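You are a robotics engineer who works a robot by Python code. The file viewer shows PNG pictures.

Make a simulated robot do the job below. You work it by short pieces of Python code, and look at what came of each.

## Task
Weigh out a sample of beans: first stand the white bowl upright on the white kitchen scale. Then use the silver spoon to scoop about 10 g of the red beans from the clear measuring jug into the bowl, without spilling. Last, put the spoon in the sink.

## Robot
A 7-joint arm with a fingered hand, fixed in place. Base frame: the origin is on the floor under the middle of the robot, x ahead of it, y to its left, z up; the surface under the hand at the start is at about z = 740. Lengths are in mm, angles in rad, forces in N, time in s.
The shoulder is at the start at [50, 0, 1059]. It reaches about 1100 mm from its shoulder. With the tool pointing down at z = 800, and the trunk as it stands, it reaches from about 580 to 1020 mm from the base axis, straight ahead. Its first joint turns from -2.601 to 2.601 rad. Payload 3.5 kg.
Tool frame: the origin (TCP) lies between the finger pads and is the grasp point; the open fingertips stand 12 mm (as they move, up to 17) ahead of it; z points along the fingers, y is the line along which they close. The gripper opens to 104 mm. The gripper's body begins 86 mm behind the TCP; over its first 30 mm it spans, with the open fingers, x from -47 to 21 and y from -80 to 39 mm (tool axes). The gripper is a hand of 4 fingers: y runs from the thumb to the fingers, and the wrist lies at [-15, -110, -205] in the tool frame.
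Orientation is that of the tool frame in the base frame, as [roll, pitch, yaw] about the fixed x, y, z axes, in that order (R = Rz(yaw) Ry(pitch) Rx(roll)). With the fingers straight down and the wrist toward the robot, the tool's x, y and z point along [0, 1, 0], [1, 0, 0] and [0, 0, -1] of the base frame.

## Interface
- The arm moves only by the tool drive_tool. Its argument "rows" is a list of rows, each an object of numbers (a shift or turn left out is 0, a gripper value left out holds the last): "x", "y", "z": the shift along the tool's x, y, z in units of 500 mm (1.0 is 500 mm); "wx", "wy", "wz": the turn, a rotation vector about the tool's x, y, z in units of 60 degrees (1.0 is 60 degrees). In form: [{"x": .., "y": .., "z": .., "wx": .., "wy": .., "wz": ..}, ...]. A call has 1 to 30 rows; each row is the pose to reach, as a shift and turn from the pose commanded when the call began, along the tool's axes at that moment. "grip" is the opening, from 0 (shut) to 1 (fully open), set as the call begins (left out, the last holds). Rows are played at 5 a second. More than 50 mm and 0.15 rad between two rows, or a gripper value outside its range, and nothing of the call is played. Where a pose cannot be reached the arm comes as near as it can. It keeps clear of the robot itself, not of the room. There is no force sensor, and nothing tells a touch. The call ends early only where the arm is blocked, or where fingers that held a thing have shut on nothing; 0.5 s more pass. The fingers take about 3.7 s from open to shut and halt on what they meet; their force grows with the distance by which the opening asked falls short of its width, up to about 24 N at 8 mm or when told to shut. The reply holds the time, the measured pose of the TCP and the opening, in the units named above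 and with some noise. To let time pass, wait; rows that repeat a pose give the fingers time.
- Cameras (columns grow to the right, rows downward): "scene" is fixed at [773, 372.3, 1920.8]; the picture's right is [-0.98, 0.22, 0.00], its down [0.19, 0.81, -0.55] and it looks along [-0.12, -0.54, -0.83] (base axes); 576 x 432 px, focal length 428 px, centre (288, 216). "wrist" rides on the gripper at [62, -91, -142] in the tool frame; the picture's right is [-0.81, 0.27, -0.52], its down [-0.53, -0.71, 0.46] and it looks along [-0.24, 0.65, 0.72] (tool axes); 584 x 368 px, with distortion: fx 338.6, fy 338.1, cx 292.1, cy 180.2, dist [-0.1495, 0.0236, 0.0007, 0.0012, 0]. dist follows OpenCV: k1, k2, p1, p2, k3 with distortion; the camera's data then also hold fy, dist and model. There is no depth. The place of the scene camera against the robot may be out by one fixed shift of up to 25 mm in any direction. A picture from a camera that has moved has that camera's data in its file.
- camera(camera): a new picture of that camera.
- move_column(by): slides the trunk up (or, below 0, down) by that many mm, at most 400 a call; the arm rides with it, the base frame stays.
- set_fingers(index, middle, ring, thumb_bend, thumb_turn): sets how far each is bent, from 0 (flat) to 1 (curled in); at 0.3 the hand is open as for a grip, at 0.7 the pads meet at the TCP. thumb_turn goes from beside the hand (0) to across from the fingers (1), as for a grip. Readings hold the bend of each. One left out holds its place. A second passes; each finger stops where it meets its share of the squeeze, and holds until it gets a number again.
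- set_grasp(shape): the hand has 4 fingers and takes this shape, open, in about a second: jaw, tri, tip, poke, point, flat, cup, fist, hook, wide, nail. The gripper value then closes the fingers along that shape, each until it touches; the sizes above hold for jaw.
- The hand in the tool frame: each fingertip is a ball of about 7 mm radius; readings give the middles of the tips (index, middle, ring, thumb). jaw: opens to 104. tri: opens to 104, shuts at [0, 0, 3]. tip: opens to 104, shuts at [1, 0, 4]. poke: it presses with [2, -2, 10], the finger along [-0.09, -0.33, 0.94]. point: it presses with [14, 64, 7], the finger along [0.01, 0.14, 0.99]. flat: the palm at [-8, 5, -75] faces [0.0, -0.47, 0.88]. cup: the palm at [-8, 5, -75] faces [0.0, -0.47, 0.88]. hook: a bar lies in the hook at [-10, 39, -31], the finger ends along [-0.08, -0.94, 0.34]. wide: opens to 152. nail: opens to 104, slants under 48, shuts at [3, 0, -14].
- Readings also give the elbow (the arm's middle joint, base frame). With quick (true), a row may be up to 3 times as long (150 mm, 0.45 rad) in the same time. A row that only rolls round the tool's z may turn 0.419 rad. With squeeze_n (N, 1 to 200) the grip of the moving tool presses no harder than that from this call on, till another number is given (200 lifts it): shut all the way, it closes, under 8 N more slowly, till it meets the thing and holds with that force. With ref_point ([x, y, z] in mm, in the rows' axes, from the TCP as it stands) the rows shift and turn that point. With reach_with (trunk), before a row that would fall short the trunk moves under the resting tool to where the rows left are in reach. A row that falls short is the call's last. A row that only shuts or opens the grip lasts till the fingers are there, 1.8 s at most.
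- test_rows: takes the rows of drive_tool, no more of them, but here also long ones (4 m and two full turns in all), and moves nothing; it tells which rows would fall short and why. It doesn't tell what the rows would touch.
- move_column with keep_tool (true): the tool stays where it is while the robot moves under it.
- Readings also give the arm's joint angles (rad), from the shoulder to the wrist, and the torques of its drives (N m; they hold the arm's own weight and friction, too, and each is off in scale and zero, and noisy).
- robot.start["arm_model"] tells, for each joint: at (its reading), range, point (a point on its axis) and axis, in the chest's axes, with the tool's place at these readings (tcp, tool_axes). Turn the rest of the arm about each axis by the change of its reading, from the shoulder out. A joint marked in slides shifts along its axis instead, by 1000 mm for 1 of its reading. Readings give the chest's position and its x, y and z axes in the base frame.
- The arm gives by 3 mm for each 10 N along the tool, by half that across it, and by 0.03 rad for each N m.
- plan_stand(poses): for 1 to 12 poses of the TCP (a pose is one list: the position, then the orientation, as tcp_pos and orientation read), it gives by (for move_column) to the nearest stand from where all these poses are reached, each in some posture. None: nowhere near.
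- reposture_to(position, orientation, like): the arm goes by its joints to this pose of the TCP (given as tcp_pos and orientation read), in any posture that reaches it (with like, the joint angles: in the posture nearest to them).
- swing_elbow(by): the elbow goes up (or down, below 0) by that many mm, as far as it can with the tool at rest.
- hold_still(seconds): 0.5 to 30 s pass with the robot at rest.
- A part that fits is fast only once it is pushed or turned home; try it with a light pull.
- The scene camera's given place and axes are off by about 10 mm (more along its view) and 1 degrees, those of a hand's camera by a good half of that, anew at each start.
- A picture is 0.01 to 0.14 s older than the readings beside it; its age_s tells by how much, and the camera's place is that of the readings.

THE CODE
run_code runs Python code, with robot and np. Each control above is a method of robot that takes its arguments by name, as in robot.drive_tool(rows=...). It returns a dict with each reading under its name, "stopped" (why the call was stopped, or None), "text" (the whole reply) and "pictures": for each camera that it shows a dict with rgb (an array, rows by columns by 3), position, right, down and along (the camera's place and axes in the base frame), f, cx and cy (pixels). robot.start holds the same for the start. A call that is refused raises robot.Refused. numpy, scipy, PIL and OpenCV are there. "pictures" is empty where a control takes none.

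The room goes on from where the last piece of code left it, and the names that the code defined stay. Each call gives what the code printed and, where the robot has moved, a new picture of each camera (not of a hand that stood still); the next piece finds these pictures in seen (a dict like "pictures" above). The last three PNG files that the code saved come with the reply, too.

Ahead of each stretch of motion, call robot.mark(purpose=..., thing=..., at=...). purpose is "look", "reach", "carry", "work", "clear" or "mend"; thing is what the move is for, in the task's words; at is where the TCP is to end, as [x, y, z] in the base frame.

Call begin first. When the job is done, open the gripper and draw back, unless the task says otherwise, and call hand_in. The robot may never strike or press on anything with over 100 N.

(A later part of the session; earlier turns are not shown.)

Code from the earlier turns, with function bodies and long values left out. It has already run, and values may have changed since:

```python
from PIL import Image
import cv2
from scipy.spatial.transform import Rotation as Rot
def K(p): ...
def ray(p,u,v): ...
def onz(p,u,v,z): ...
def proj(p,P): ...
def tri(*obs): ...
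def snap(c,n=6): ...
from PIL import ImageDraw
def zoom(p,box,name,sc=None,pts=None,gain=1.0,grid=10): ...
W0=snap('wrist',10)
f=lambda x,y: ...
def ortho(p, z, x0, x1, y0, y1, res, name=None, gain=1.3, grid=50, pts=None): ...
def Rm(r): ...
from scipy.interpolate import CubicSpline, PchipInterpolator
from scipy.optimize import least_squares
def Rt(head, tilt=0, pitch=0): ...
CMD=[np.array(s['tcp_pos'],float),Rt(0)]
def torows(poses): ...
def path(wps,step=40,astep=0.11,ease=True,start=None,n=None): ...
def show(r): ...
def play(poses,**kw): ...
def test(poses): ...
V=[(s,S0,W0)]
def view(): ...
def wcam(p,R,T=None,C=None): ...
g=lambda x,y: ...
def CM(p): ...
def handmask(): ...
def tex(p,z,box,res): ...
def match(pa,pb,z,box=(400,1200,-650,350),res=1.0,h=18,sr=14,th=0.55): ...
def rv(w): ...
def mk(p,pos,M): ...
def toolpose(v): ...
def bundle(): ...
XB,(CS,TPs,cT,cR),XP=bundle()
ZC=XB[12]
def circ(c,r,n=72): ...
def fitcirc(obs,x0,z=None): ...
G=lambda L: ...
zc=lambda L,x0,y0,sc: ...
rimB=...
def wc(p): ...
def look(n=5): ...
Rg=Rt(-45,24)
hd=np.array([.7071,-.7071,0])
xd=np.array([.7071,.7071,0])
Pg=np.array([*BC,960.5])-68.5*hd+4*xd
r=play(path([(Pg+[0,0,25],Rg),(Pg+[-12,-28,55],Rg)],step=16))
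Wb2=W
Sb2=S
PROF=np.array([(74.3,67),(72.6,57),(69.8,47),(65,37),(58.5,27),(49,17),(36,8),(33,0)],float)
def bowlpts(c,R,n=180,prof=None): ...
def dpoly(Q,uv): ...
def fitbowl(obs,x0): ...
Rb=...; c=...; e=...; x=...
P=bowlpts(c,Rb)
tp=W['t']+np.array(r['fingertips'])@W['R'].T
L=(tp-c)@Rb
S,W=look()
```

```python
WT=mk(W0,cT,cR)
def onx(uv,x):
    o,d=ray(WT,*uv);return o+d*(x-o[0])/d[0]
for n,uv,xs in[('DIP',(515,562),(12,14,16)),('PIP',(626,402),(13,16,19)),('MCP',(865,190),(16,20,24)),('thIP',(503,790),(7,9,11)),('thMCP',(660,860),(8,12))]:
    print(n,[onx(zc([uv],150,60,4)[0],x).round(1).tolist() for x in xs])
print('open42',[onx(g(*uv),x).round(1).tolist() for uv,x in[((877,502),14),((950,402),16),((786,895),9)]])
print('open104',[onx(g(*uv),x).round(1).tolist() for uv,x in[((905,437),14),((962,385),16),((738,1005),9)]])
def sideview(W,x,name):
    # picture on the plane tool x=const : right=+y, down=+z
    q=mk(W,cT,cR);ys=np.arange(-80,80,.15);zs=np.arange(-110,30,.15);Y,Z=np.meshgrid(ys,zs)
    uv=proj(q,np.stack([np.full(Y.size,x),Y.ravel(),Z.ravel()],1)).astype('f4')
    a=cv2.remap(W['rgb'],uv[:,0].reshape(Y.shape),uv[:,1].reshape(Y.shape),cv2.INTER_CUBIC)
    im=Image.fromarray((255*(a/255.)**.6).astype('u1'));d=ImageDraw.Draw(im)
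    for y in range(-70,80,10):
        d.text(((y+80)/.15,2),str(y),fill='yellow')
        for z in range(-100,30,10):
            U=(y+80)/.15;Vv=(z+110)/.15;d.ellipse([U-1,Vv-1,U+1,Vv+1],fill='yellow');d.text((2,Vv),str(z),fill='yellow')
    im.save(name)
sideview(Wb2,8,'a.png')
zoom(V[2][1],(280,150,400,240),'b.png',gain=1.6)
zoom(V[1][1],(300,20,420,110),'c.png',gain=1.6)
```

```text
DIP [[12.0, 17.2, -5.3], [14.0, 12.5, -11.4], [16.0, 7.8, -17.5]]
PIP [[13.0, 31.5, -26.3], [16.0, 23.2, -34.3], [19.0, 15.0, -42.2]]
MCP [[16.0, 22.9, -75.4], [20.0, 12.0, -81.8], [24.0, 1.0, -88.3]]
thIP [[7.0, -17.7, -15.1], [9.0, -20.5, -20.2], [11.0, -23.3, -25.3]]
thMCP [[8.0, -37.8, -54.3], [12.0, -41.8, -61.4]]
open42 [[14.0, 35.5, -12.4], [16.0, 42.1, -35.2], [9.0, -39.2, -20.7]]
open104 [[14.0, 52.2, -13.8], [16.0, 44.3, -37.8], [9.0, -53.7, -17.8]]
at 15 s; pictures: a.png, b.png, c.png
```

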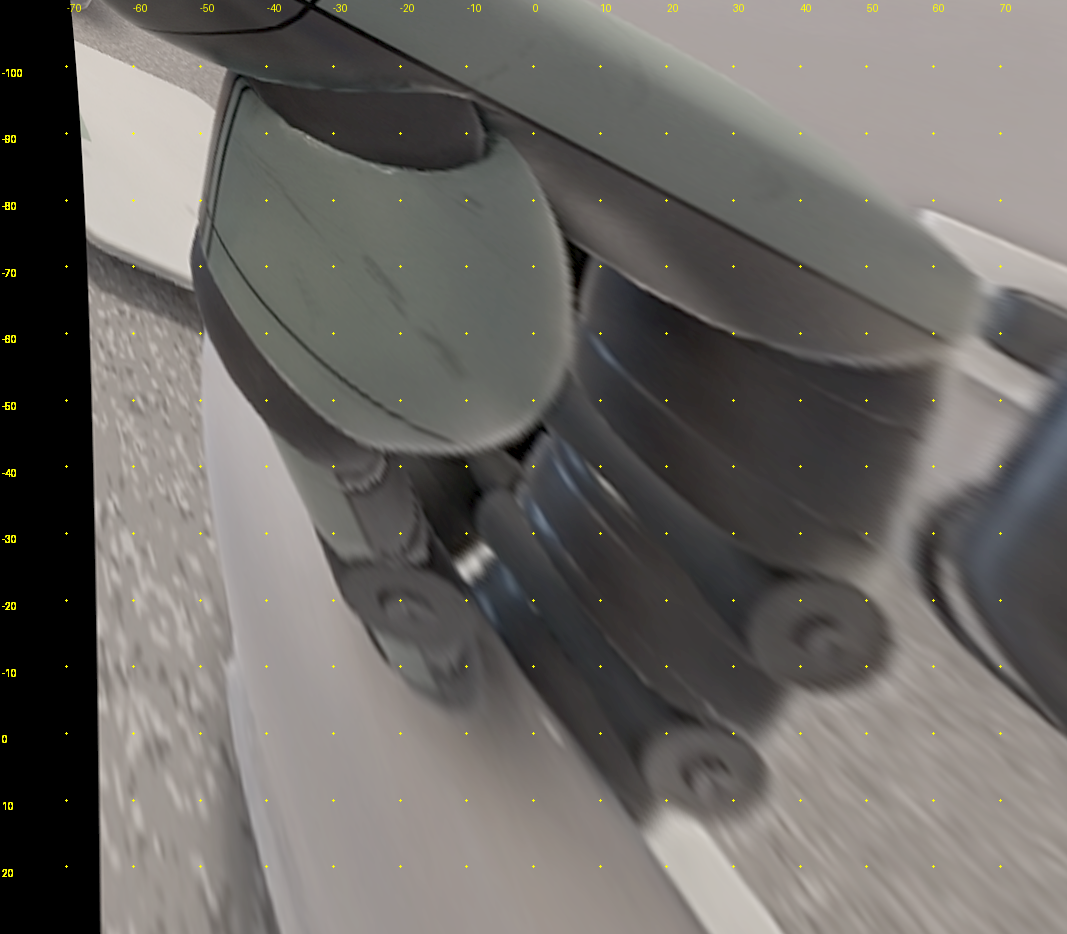

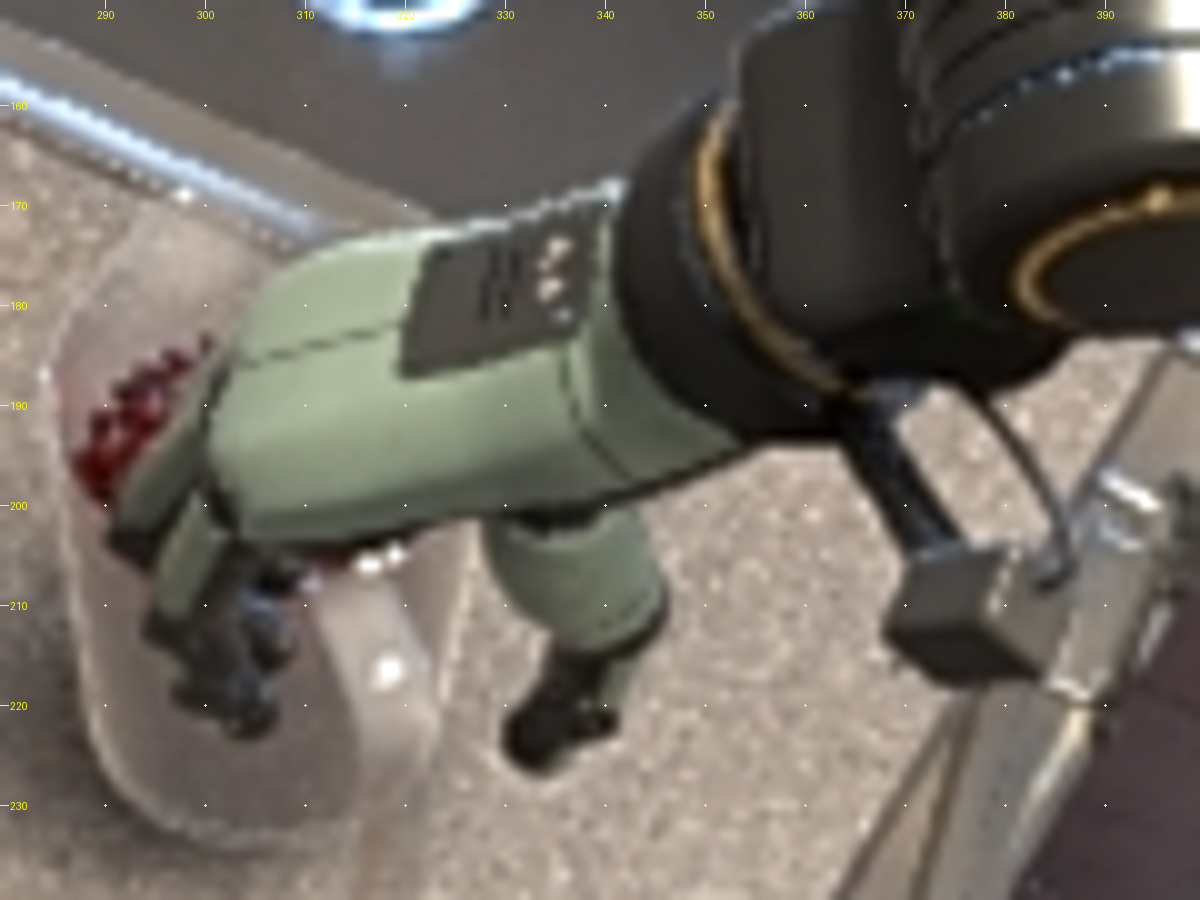

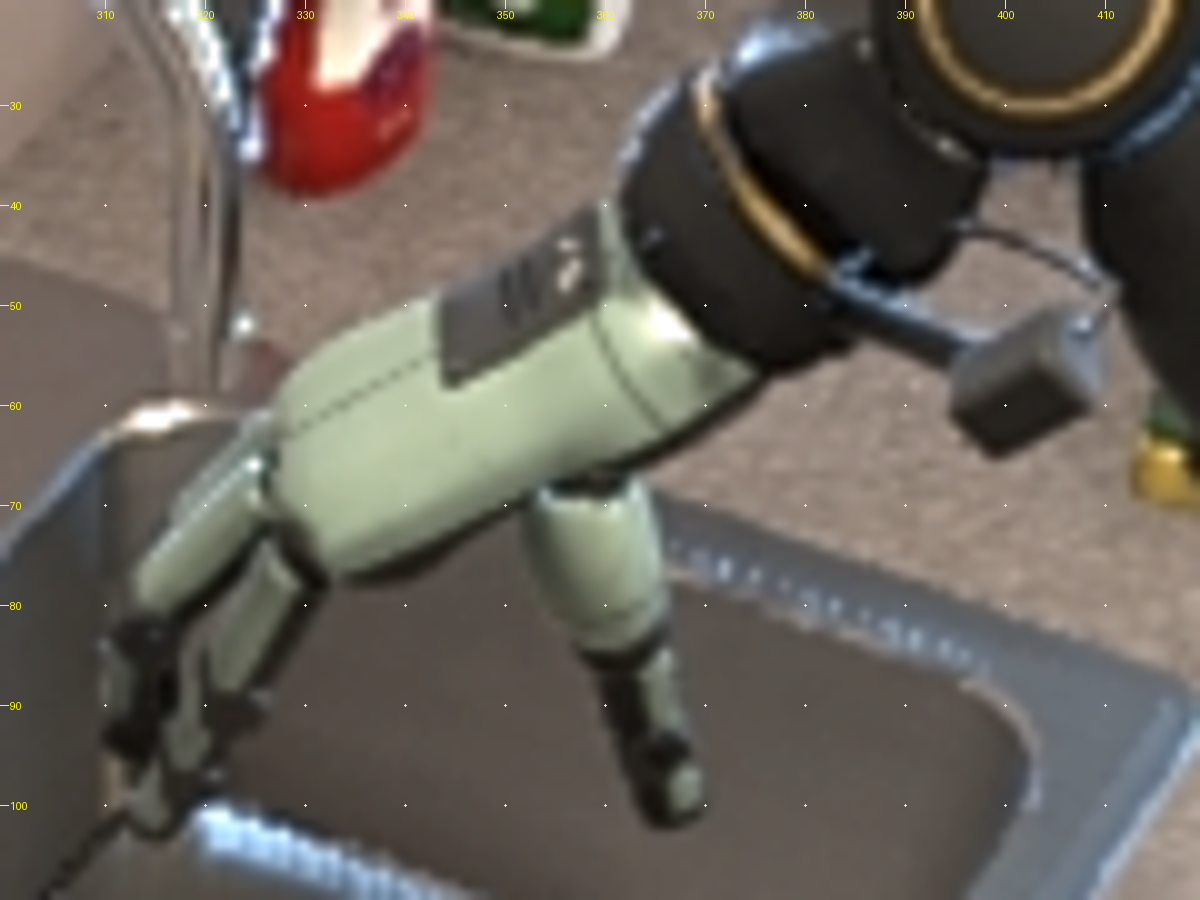

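```python
piv=np.array([876.5,109.5,ZC]);ax=np.cross(Rb[:,2],[0,0,1]);ang=np.arcsin(np.linalg.norm(ax));ax/=np.linalg.norm(ax)
p0=CMD[0]+CMD[1]@[0,0,3];ps=[]
for u in [.07,.2,.36,.52,.68,.82,.93,1.0]:
    Q=Rot.from_rotvec(ax*ang*u).as_matrix();R=Rt(-45,24+18*u)
    ps.append((piv+Q@(p0-piv)-R@[0,0,3],R))
print(ps[-1][0]);test(ps)
robot.mark(purpose='mend',thing='white bowl',at=ps[-1][0].tolist())
r=play(ps);print(r['fingertips'],r['bend'])
S,W=look()
zoom(W,(150,50,400,320),'a.png',sc=4,grid=50,gain=1.4)
zoom(S,(185,315,285,415),'b.png',sc=10,gain=1.4)
```

```text
[808.49  188.029 976.269]
every row is in reach
fingertips at the last pose, as now bent (base frame): [[817.0, 186.0, 978.0], [806.0, 175.0, 978.0], [793.0, 163.0, 983.0], [805.0, 190.0, 972.0]]
t 17.8 stop None tcp [807.4, 188.6, 977.6] err [-1.1  0.6  1.3] [-0.2  -0.1   0.02] grip 1.7 
 q [-0.511, 1.567, 0.159, 0.12, -1.374, -1.302, 1.52] tq [0.65, 19.42, 0.25, -1.53, -0.84, -0.13, -0.09] chest 1059.6
[[5.5, 3.7, 4.2], [-12.8, 5.2, 3.3], [-26.9, 5.6, -1.4], [0.0, -7.9, 1.1]] [0.71, 0.71, 0.71, 0.67, 1.0]
at 18 s; pictures: scene, wrist, a.png, b.png
```

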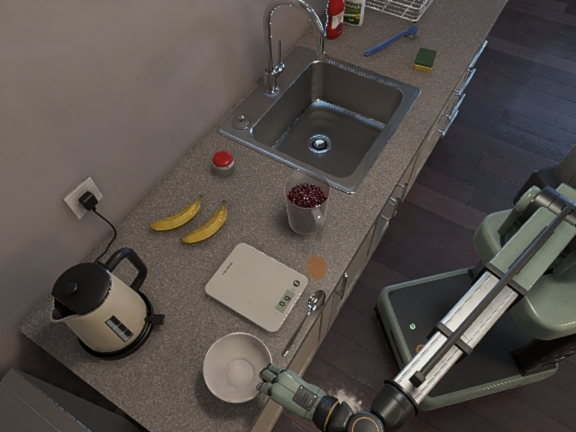

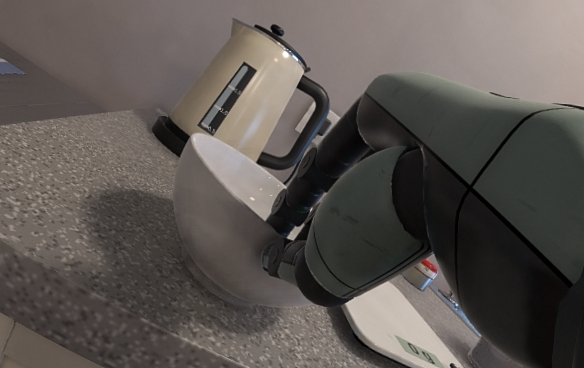

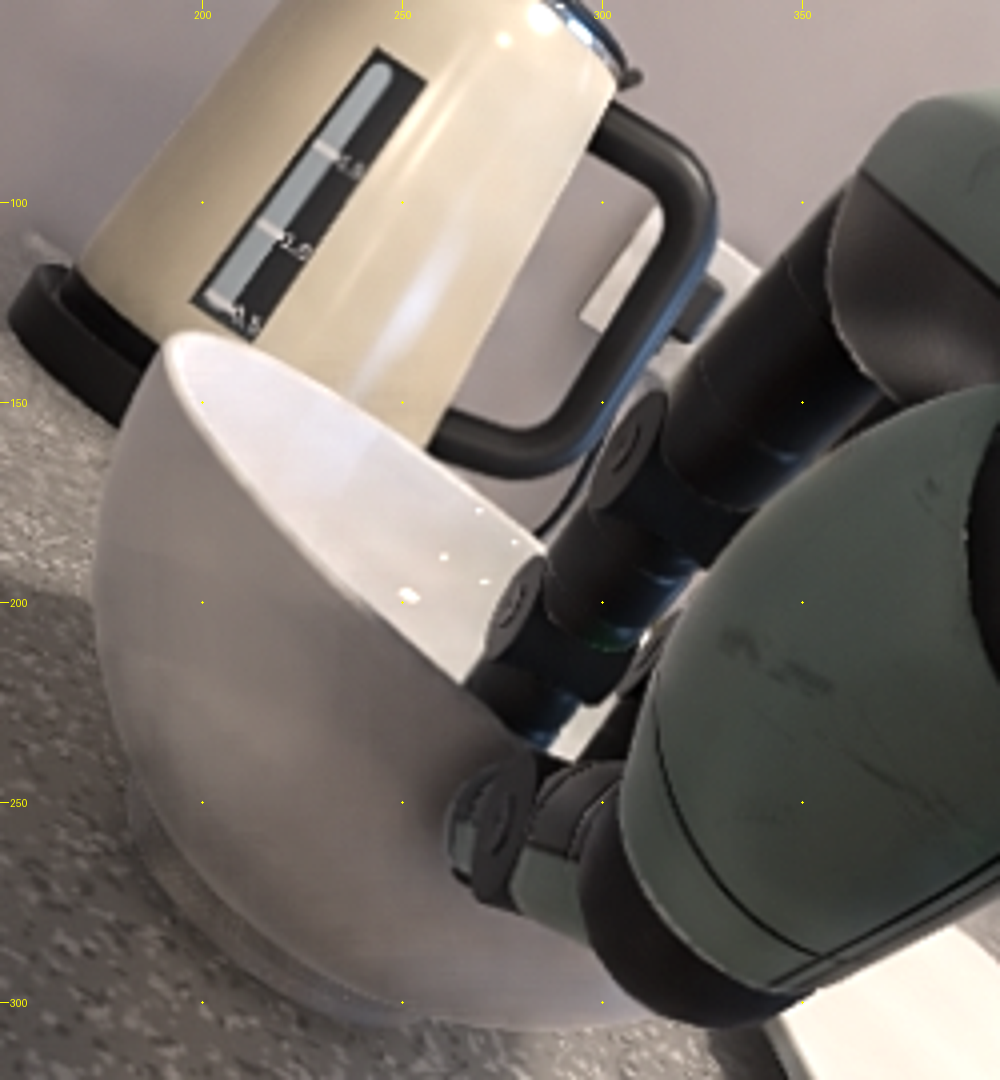

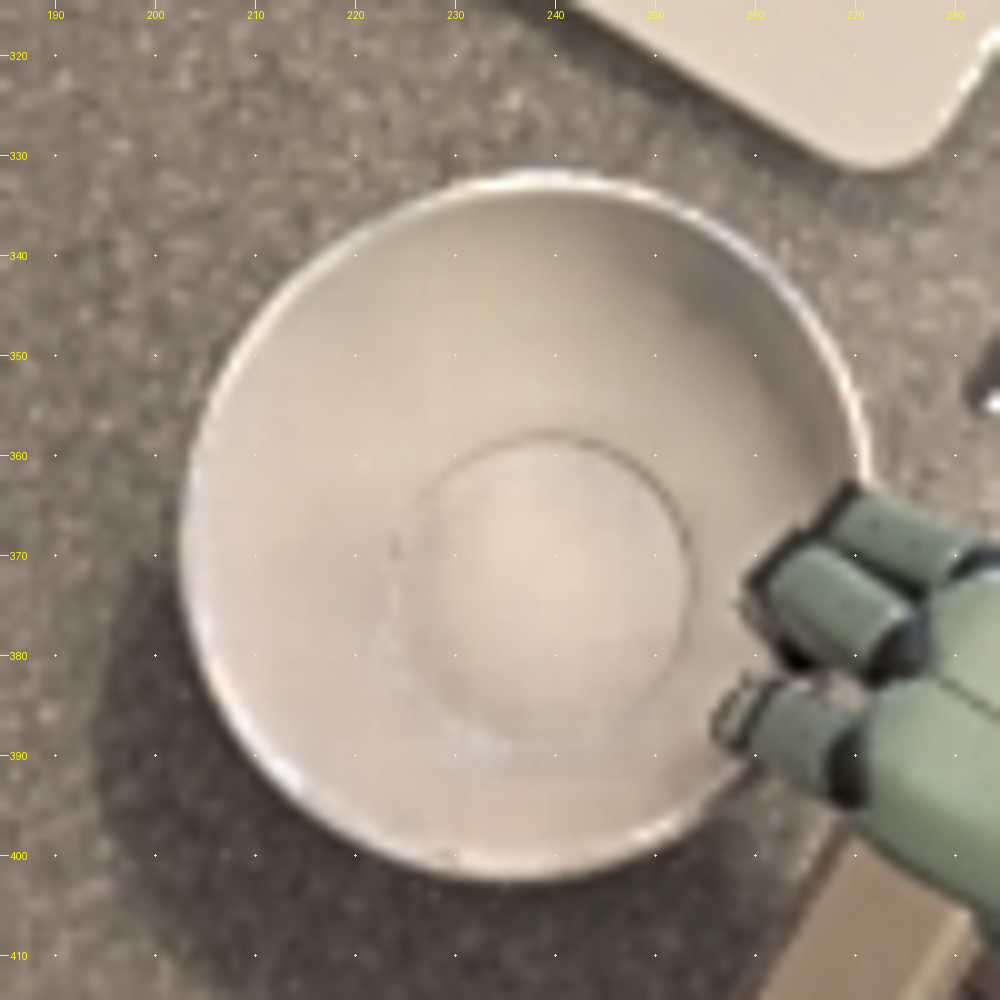

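```python
c,Rb,x,e=fitbowl([(W,zc([(162,360),(195,331),(260,347),(350,398),(450,468),(540,545),(185,420),(260,522),(350,603),(450,680)],150,50,4)),
 (S,zc([(545,169),(700,210),(820,320),(873,470),(400,205),(260,320),(180,520),(225,715),(350,840),(510,882),(670,840)],185,315,10))],[855,135,980,0,0])
print(x,e)
Wb3=W
sil=zc([(122,430),(97,520),(93,590),(107,700),(150,810),(220,900),(320,975),(420,1015),(520,1031),(620,1025)],150,50,4)
print([(h,round(min(np.linalg.norm(onz(W,*uv,ZC+h)[:2]-c[:2]) for uv in sil),1)) for h in range(5,66,5)])
r=play([tuple(CMD)],grip=0.33);print(r['fingertips'],r['bend'])
S,W=look()
zoom(W,(150,50,400,340),'a.png',sc=4,grid=50,gain=1.4,pts=proj(W,bowlpts(c,Rb,30)))
zoom(S,(185,315,285,415),'b.png',sc=10,gain=1.4,pts=proj(S,bowlpts(c,Rb,30,PROF[:1])))
```

```text
[852.788 135.768 982.335   1.166  -4.301] 0.8462499278594942
[(5, np.float64(31.6)), (10, np.float64(40.5)), (15, np.float64(47.4)), (20, np.float64(52.3)), (25, np.float64(56.8)), (30, np.float64(62.4)), (35, np.float64(63.4)), (40, np.float64(67.5)), (45, np.float64(68.5)), (50, np.float64(72.5)), (55, np.float64(73.6)), (60, np.float64(72.8)), (65, np.float64(78.3))]
t 19.4 stop None tcp [807.6, 188.2, 977.1] err [-0.9  0.2  0.8] [-0.09  0.03  0.06] grip 33.5 
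 q [-0.511, 1.566, 0.159, 0.12, -1.374, -1.302, 1.524] tq [0.54, 20.03, 1.14, -0.8, -0.87, 0.02, -0.19] chest 1059.6
[[6.3, 23.8, 4.6], [-10.5, 24.3, 3.1], [-27.0, 24.3, -0.2], [0.1, -24.8, 3.2]] [0.57, 0.57, 0.57, 0.57, 1.0]
at 19 s; pictures: scene, wrist, a.png, b.png
```

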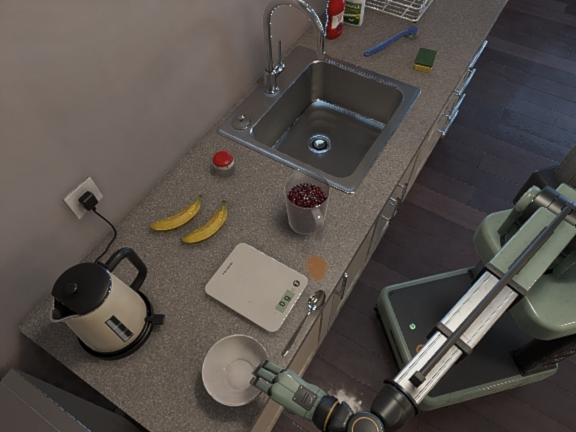

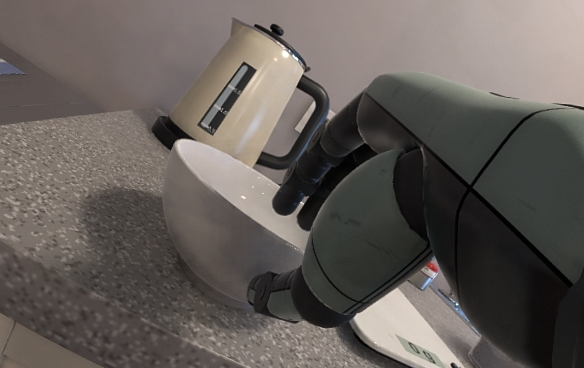

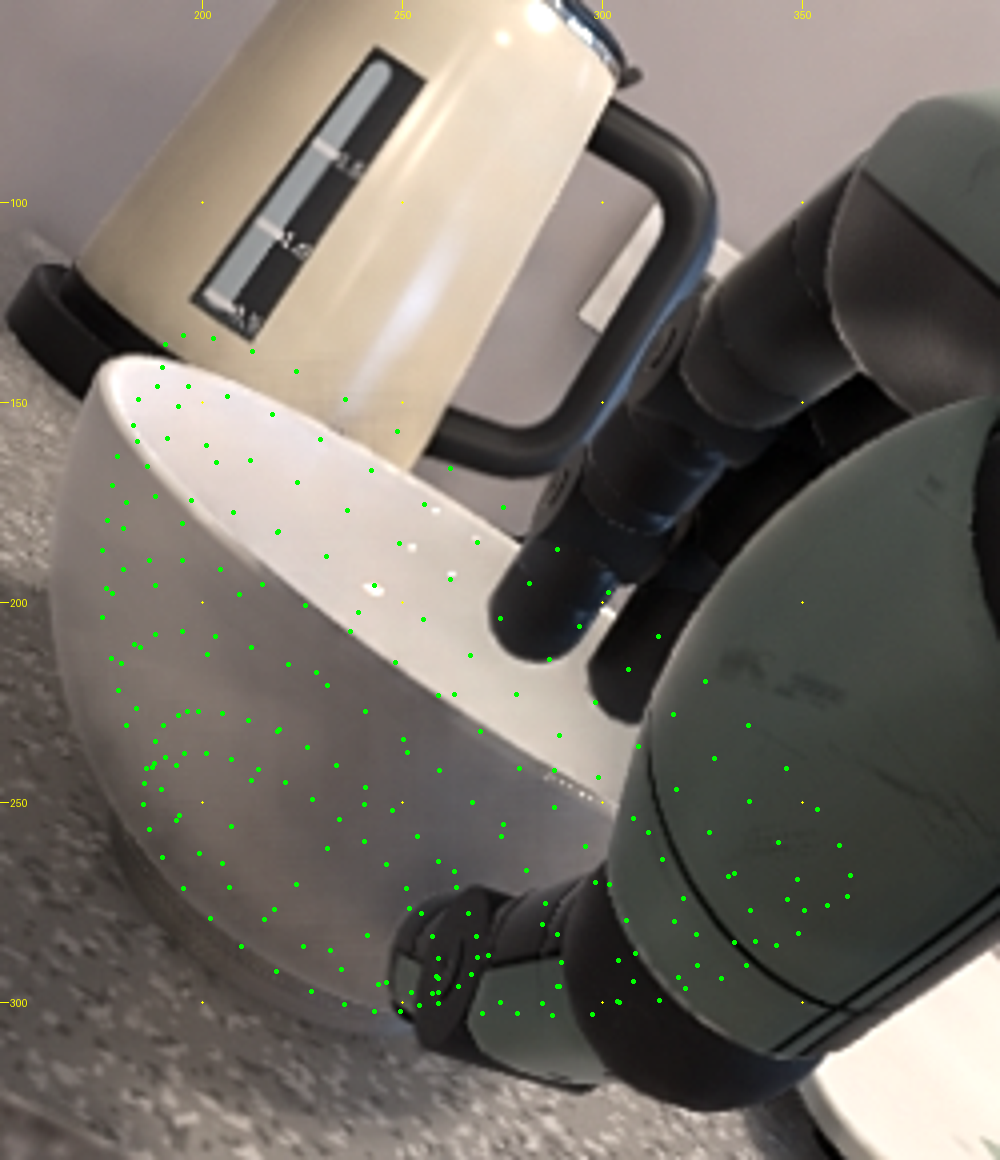

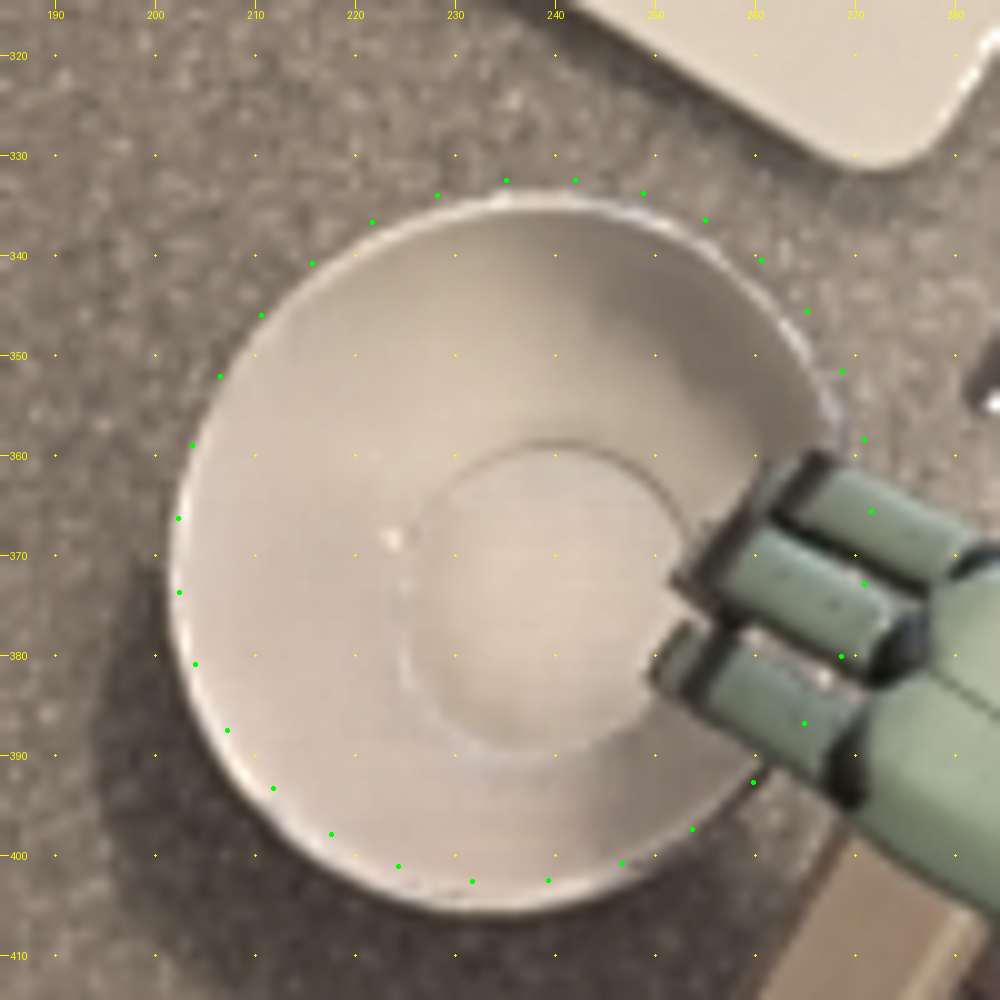

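```python
ob=[(W,zc([(95,385),(130,353),(200,364),(300,408),(410,470),(510,535),(140,460),(240,553),(350,640),(450,705),(600,800)],150,50,4)),
 (S,zc([(540,188),(690,225),(790,310),(842,410),(400,218),(255,325),(168,560),(215,750),(340,875),(490,915),(660,872)],185,315,10))]
c,Rb,x,e=fitbowl(ob,[855,135,980,0,0]);print(x,e)
def fitup(ob,x0):
    def res(x):
        P=circ(x,74.3,180);return np.array([dpoly(proj(p,P),np.array(uv)) for p,L in ob for uv in L])
    so=least_squares(res,x0);return so.x,np.sqrt((so.fun**2).mean())
c,e=fitup(ob,c);print(c,e)
sil=np.array(zc([(82,415),(58,500),(50,590),(62,690),(100,790),(160,872),(230,935),(310,985),(385,1010)],150,50,4))
t=np.arange(len(sil));sil=CubicSpline(t,sil)(np.linspace(0,t[-1],80))
print([(h,round(float(min(np.linalg.norm(onz(W,*uv,ZC+h)[:2]-c[:2]) for uv in sil)),1)) for h in range(5,66,5)])
print((c-CMD[0])@xd,(c-CMD[0])@hd)
zoom(W,(150,50,400,340),'a.png',sc=4,grid=50,gain=1.8,pts=proj(W,bowlpts(c,np.eye(3),30)))
```

```text
[857.109 140.314 980.371  -1.055   0.227] 0.7714465768726649
[857.165 140.659 979.617] 1.0236412962332366
[(5, 34.2), (10, 42.9), (15, 49.4), (20, 54.3), (25, 58.4), (30, 61.8), (35, 64.7), (40, 67.2), (45, 69.2), (50, 70.8), (55, 72.1), (60, 73.4), (65, 79.0)]
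0.9227920445819936 67.91337245413813
at 19 s; pictures: a.png
```

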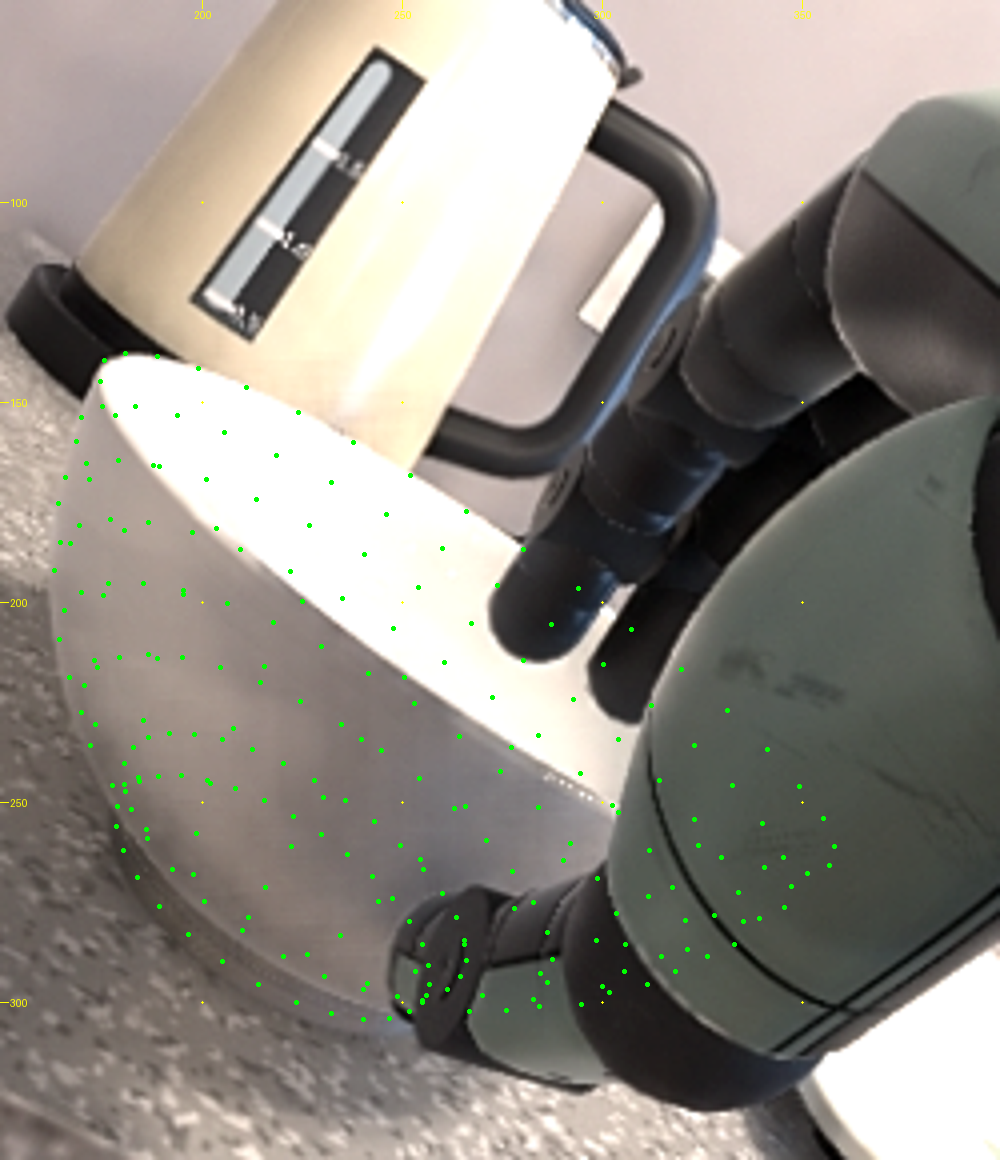

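```python
PROF=np.array([(74.3,67),(73.4,60),(70.8,50),(67.2,40),(61.8,30),(54.3,20),(42.9,10),(35,5),(35,0)],float)
BC=np.array([857.1,140.5])
def gp(rr,h,t,xo=7):
    R=Rt(-45,t);return np.array([*BC,ZC+h])-rr*hd+xo*xd-R@[0,0,3],R
ps=path([gp(68,52,39,3),gp(64,39,38,6),gp(54.8,25,39)],step=9)
robot.mark(purpose='mend',thing='white bowl',at=ps[-1][0].tolist())
r=play(ps,grip=0.2);print(r['fingertips'],r['bend'])
S,W=look(3)
zoom(W,(150,40,400,330),'a.png',sc=4,grid=50,gain=1.5,pts=proj(W,bowlpts(c,np.eye(3),40,PROF[:1])))
r=play([tuple(CMD)],grip=0.0);print(r['fingertips'],r['bend'])
S,W=look(3)
zoom(W,(150,40,400,330),'b.png',sc=4,grid=50,gain=1.5,pts=proj(W,bowlpts(c,np.eye(3),40,PROF[:1])))
zoom(S,(185,315,285,415),'c.png',sc=10,gain=1.4,pts=proj(S,bowlpts(c,np.eye(3),30,PROF[:1])))
```

```text
t 21.2 stop None tcp [821.3, 186.6, 941.7] err [-0.7  1.1  1.5] [0.12 0.   0.18] grip 19.9 
 q [-0.49, 1.532, 0.164, 0.127, -1.325, -1.278, 1.538] tq [0.51, 19.97, -0.23, -1.59, -0.85, 0.04, -0.14] chest 1059.6
[[5.9, 17.6, 3.6], [-11.3, 16.4, 3.0], [-27.4, 18.0, -0.4], [-0.3, -18.5, 2.5]] [0.62, 0.62, 0.62, 0.63, 1.0]
t 22.7 stop None tcp [821.2, 186.3, 942.0] err [-0.8  0.8  1.8] [ 0.12 -0.05  0.06] grip 0.8 
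 q [-0.49, 1.532, 0.164, 0.127, -1.325, -1.276, 1.536] tq [0.39, 19.43, -1.02, -3.07, -0.55, -0.16, -0.17] chest 1059.6
[[2.7, 7.0, 3.8], [-11.1, 7.3, 3.5], [-26.5, 11.0, -0.3], [0.3, -6.1, 2.0]] [0.7, 0.7, 0.67, 0.7, 1.0]
at 23 s; pictures: scene, wrist, a.png, b.png, c.png
```

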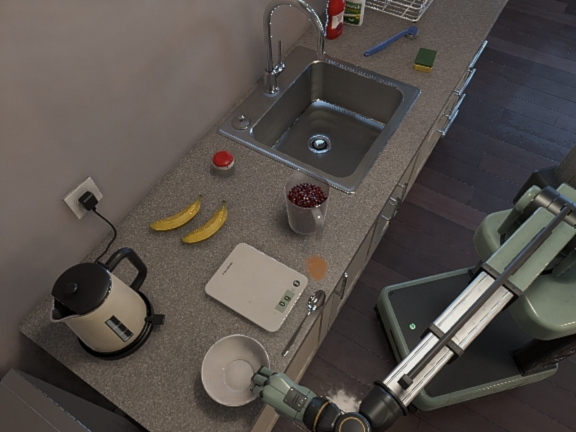

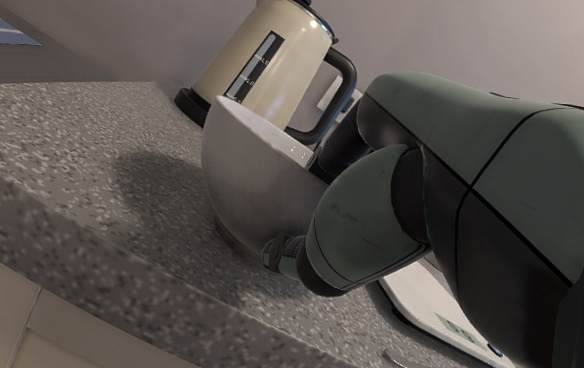

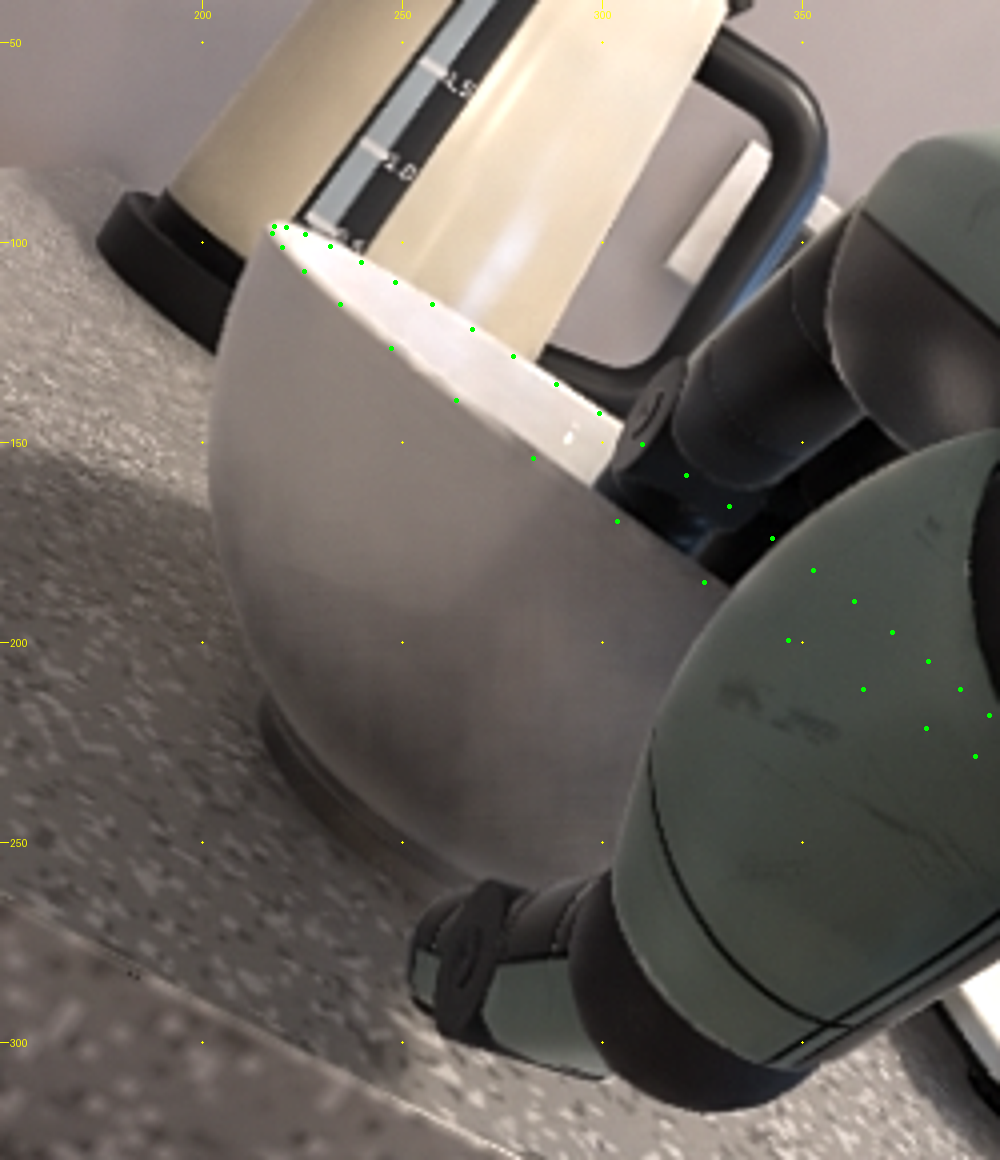

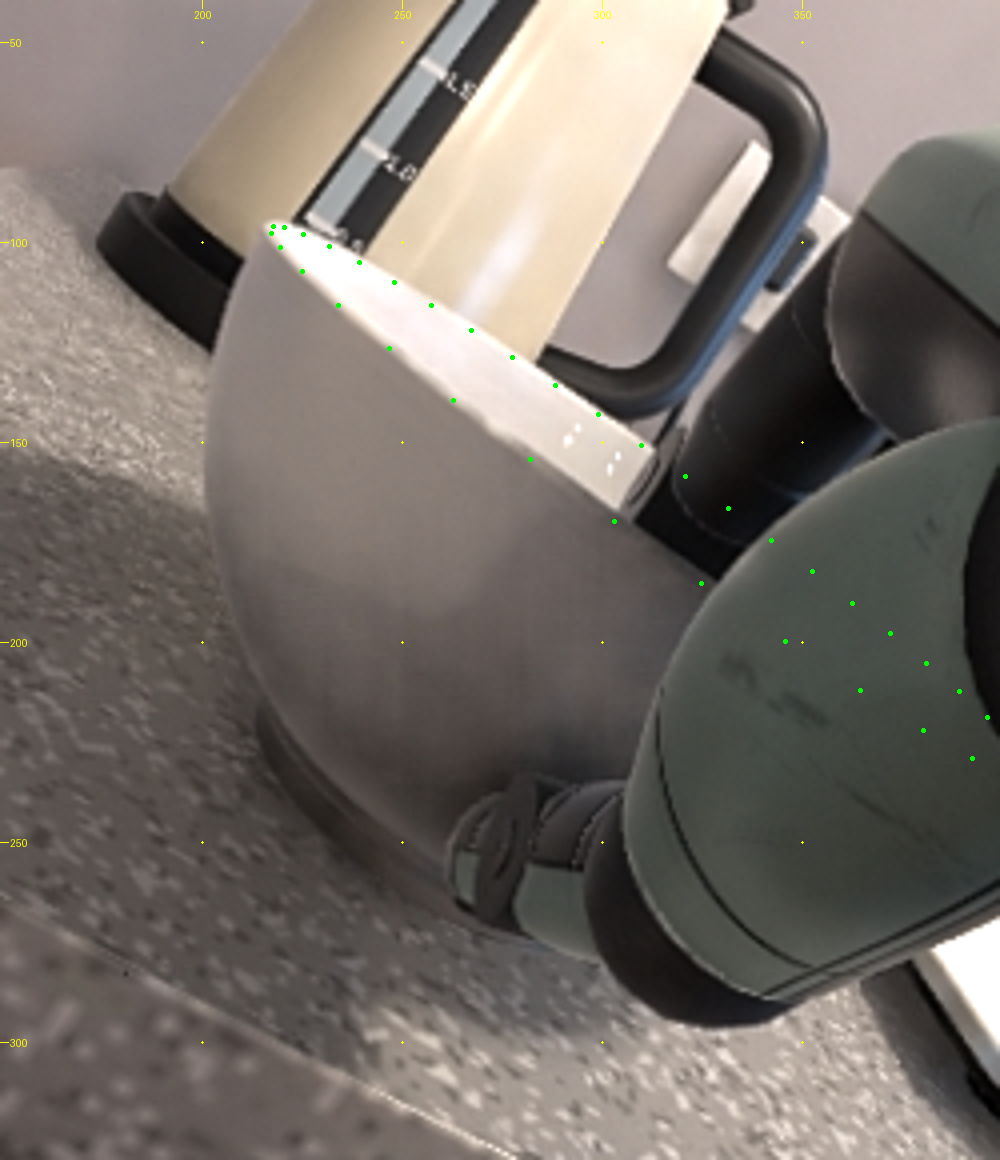

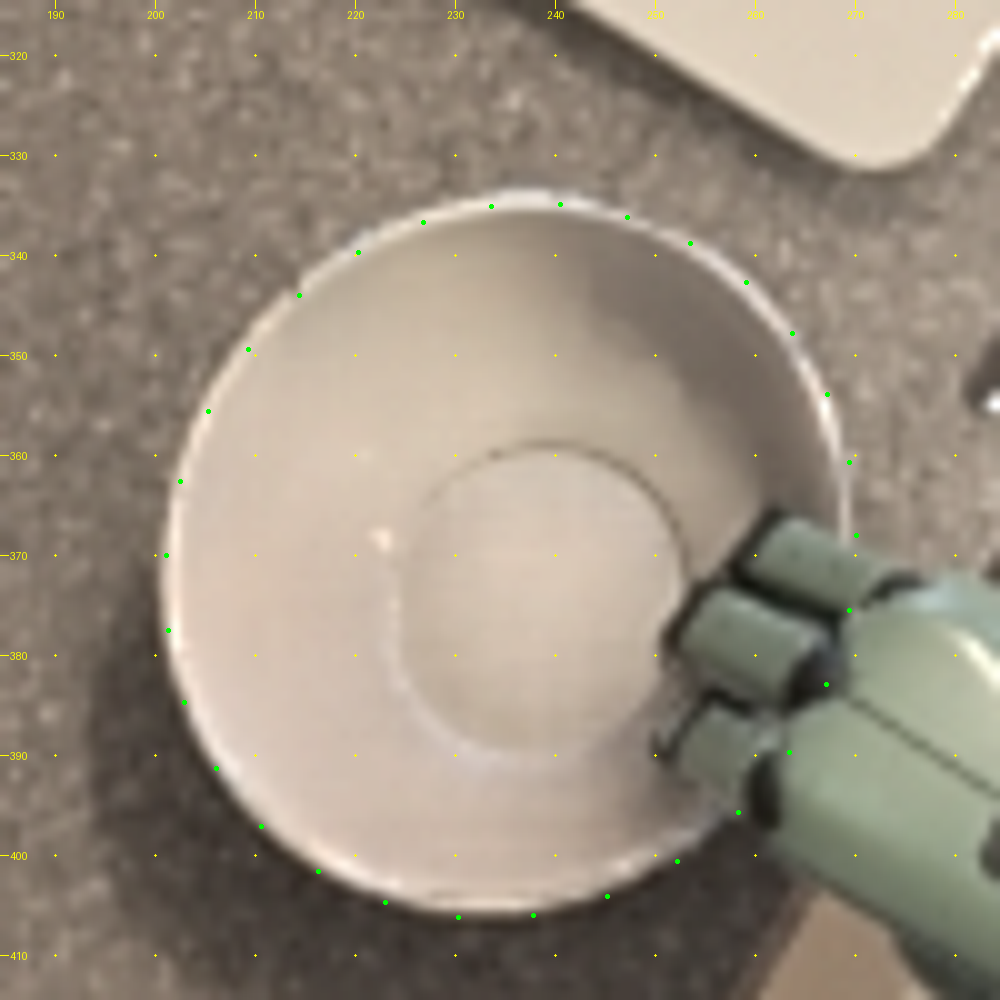

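```python
Pg2=CMD[0].copy();Rg2=CMD[1].copy();Wg2=W
robot.mark(purpose='carry',thing='white bowl',at=[760,-40,959])
r=play(path([(Pg2+[0,0,32],Rg2)],step=11));print(r['fingertips'],r['bend'])
S,W=look(4)
c0=np.array([858.2,140.0,980.3])
zoom(W,(150,40,400,330),'b.png',sc=4,grid=50,gain=1.5,pts=proj(W,bowlpts(c0+[0,0,32],np.eye(3),40,PROF[[0,-1]])))
zoom(S,(185,315,285,415),'c.png',sc=10,gain=1.4,pts=proj(S,bowlpts(c0+[0,0,32],np.eye(3),30,PROF[:1])))
```

```text
t 24.3 stop None tcp [821.2, 186.7, 972.5] err [-0.8  1.2  0.3] [ 0.12 -0.1  -0.05] grip 0.1 
 q [-0.49, 1.578, 0.164, 0.127, -1.312, -1.288, 1.489] tq [0.85, 22.8, 1.16, -0.71, -1.65, 0.24, -0.16] chest 1059.6
[[2.7, 7.0, 3.8], [-11.2, 5.5, 2.8], [-26.9, 10.0, -0.6], [0.3, -6.1, 2.0]] [0.7, 0.7, 0.69, 0.7, 1.0]
at 24 s; pictures: scene, wrist, b.png, c.png
```

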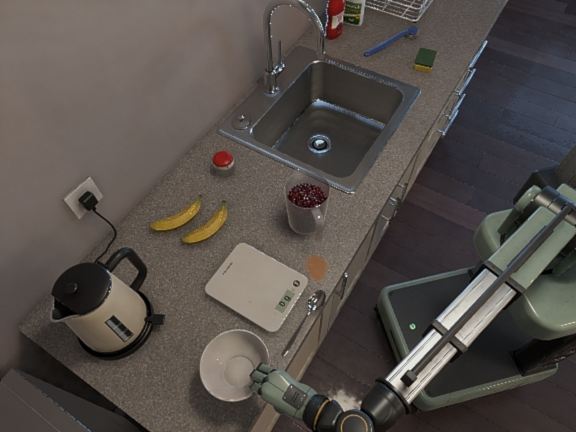

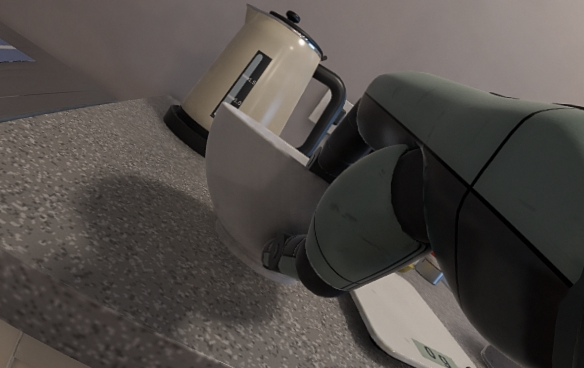

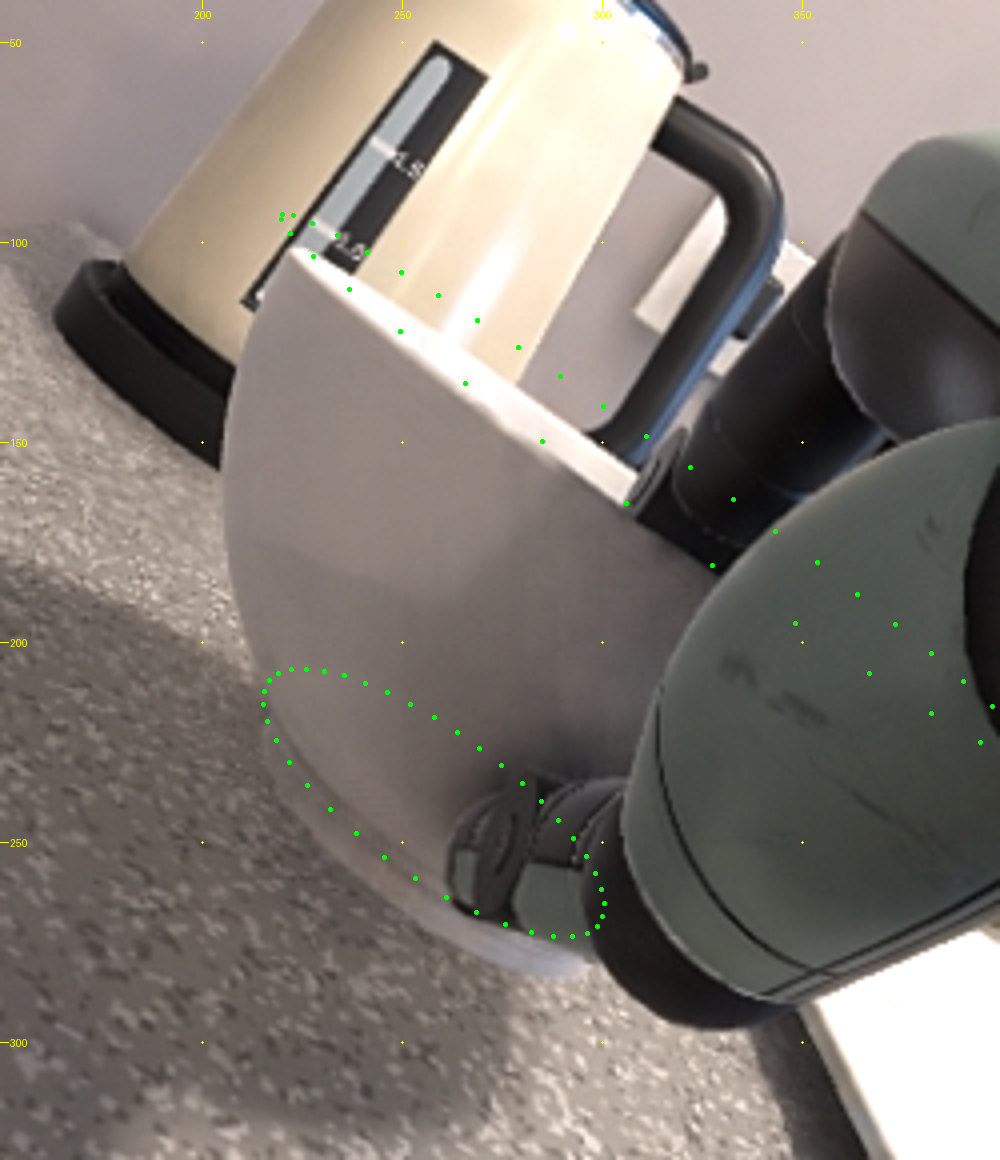

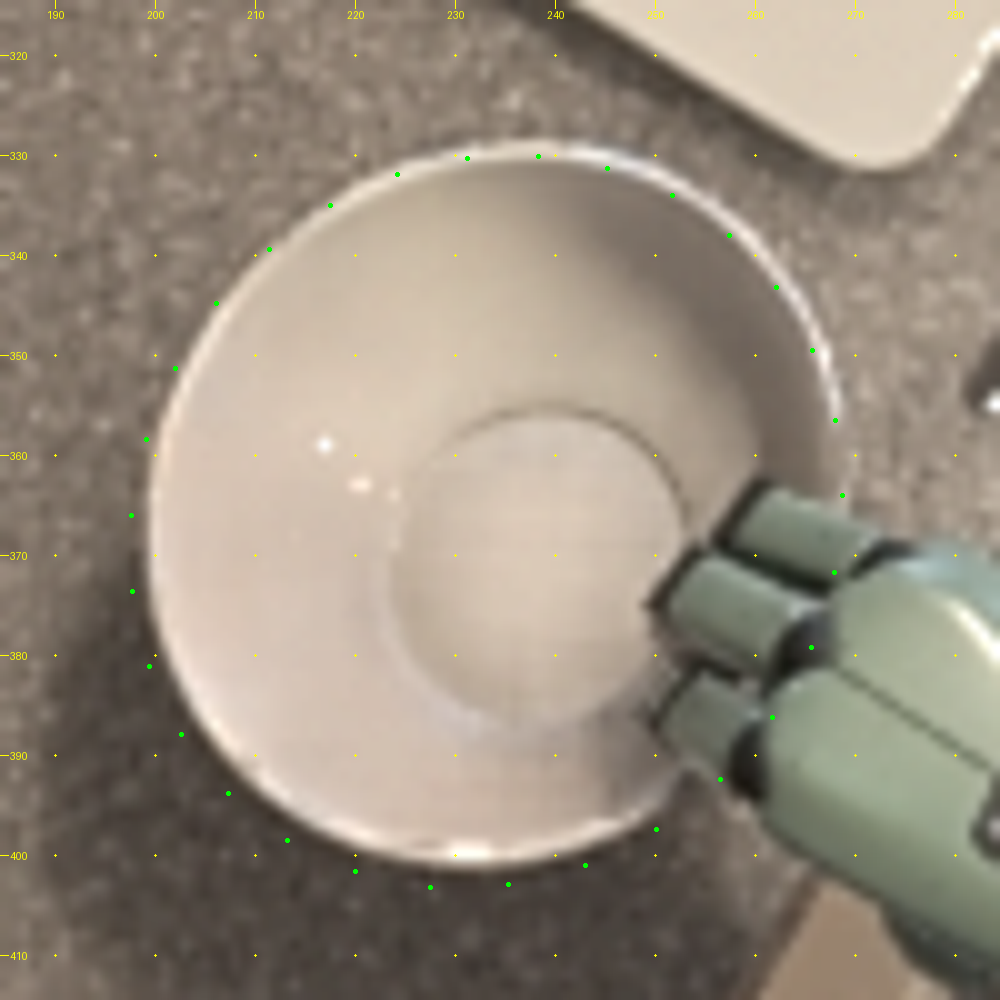

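```python
ob=[(W,zc([(290,250),(305,247),(400,305),(520,384),(635,465),(340,297),(420,357),(520,433),(620,503),(710,565)],150,40,4)),
 (S,zc([(540,139),(690,180),(790,280),(842,410),(390,172),(240,285),(148,520),(195,705),(320,832),(470,870),(640,825)],185,315,10))]
c,Rb,x,e=fitbowl(ob,[855,135,1008,3,3]);print(x,e)
foot=c-67.3*Rb[:,2];print(foot)
footT=CMD[1].T@(foot-CMD[0]);Rp=Rb.T@CMD[1]
TGT=np.array([786,-77,931.]);Pp=TGT-Rp@footT;print(Pp,Rot.from_matrix(Rp).as_euler('xyz'))
Wl=W
p1=CMD[0].copy()
ps=path([(p1+(Pp-p1)*[.14,.14,0]+[0,0,20],Rp),(p1+(Pp-p1)*[.55,.55,0]+[0,0,25],Rp),(p1+(Pp-p1)*[.92,.92,1]+[0,0,24],Rp),(Pp+[0,0,6],Rp)],step=24)
test(ps)
if e<1.5 and np.hypot(*x[3:])<8:
    robot.mark(purpose='carry',thing='white bowl',at=Pp.tolist())
    r=play(ps);print(r['fingertips'],r['bend'])
    S,W=look(4)
    zoom(W,(150,40,400,330),'b.png',sc=4,grid=50,gain=1.3,pts=proj(W,bowlpts(TGT+[0,0,73.3],np.eye(3),40,PROF[[0,-1]])))
    zoom(S,(200,225,320,340),'c.png',sc=9,gain=1.2,pts=proj(S,bowlpts(TGT+[0,0,73.3],np.eye(3),30,PROF[:1])))
```

```text
[ 855.803  136.687 1009.058    1.499    1.725] 0.41293221917874423
[853.777 138.447 941.811]
[753.307 -29.147 959.175] [ 2.421 -0.003  0.785]
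every row is in reach
fingertips at the last pose, as now bent (base frame): [[761.0, -33.0, 968.0], [751.0, -42.0, 968.0], [739.0, -54.0, 974.0], [751.0, -28.0, 961.0]]
t 27.1 stop None tcp [754.3, -29.9, 966.1] err [ 1.  -0.8  0.9] [ 0.11 -0.1  -0.13] grip 0.1 
 q [-0.208, 1.552, 0.093, 0.059, -1.339, -1.002, 1.461] tq [0.64, 18.44, 0.15, -1.56, -1.44, 0.32, -0.11] chest 1059.6
[[10.1, 5.9, 4.1], [-9.2, 6.7, 3.7], [-27.5, 11.3, 0.9], [1.1, -8.2, 3.2]] [0.7, 0.7, 0.67, 0.7, 1.0]
at 27 s; pictures: scene, wrist, b.png, c.png
```

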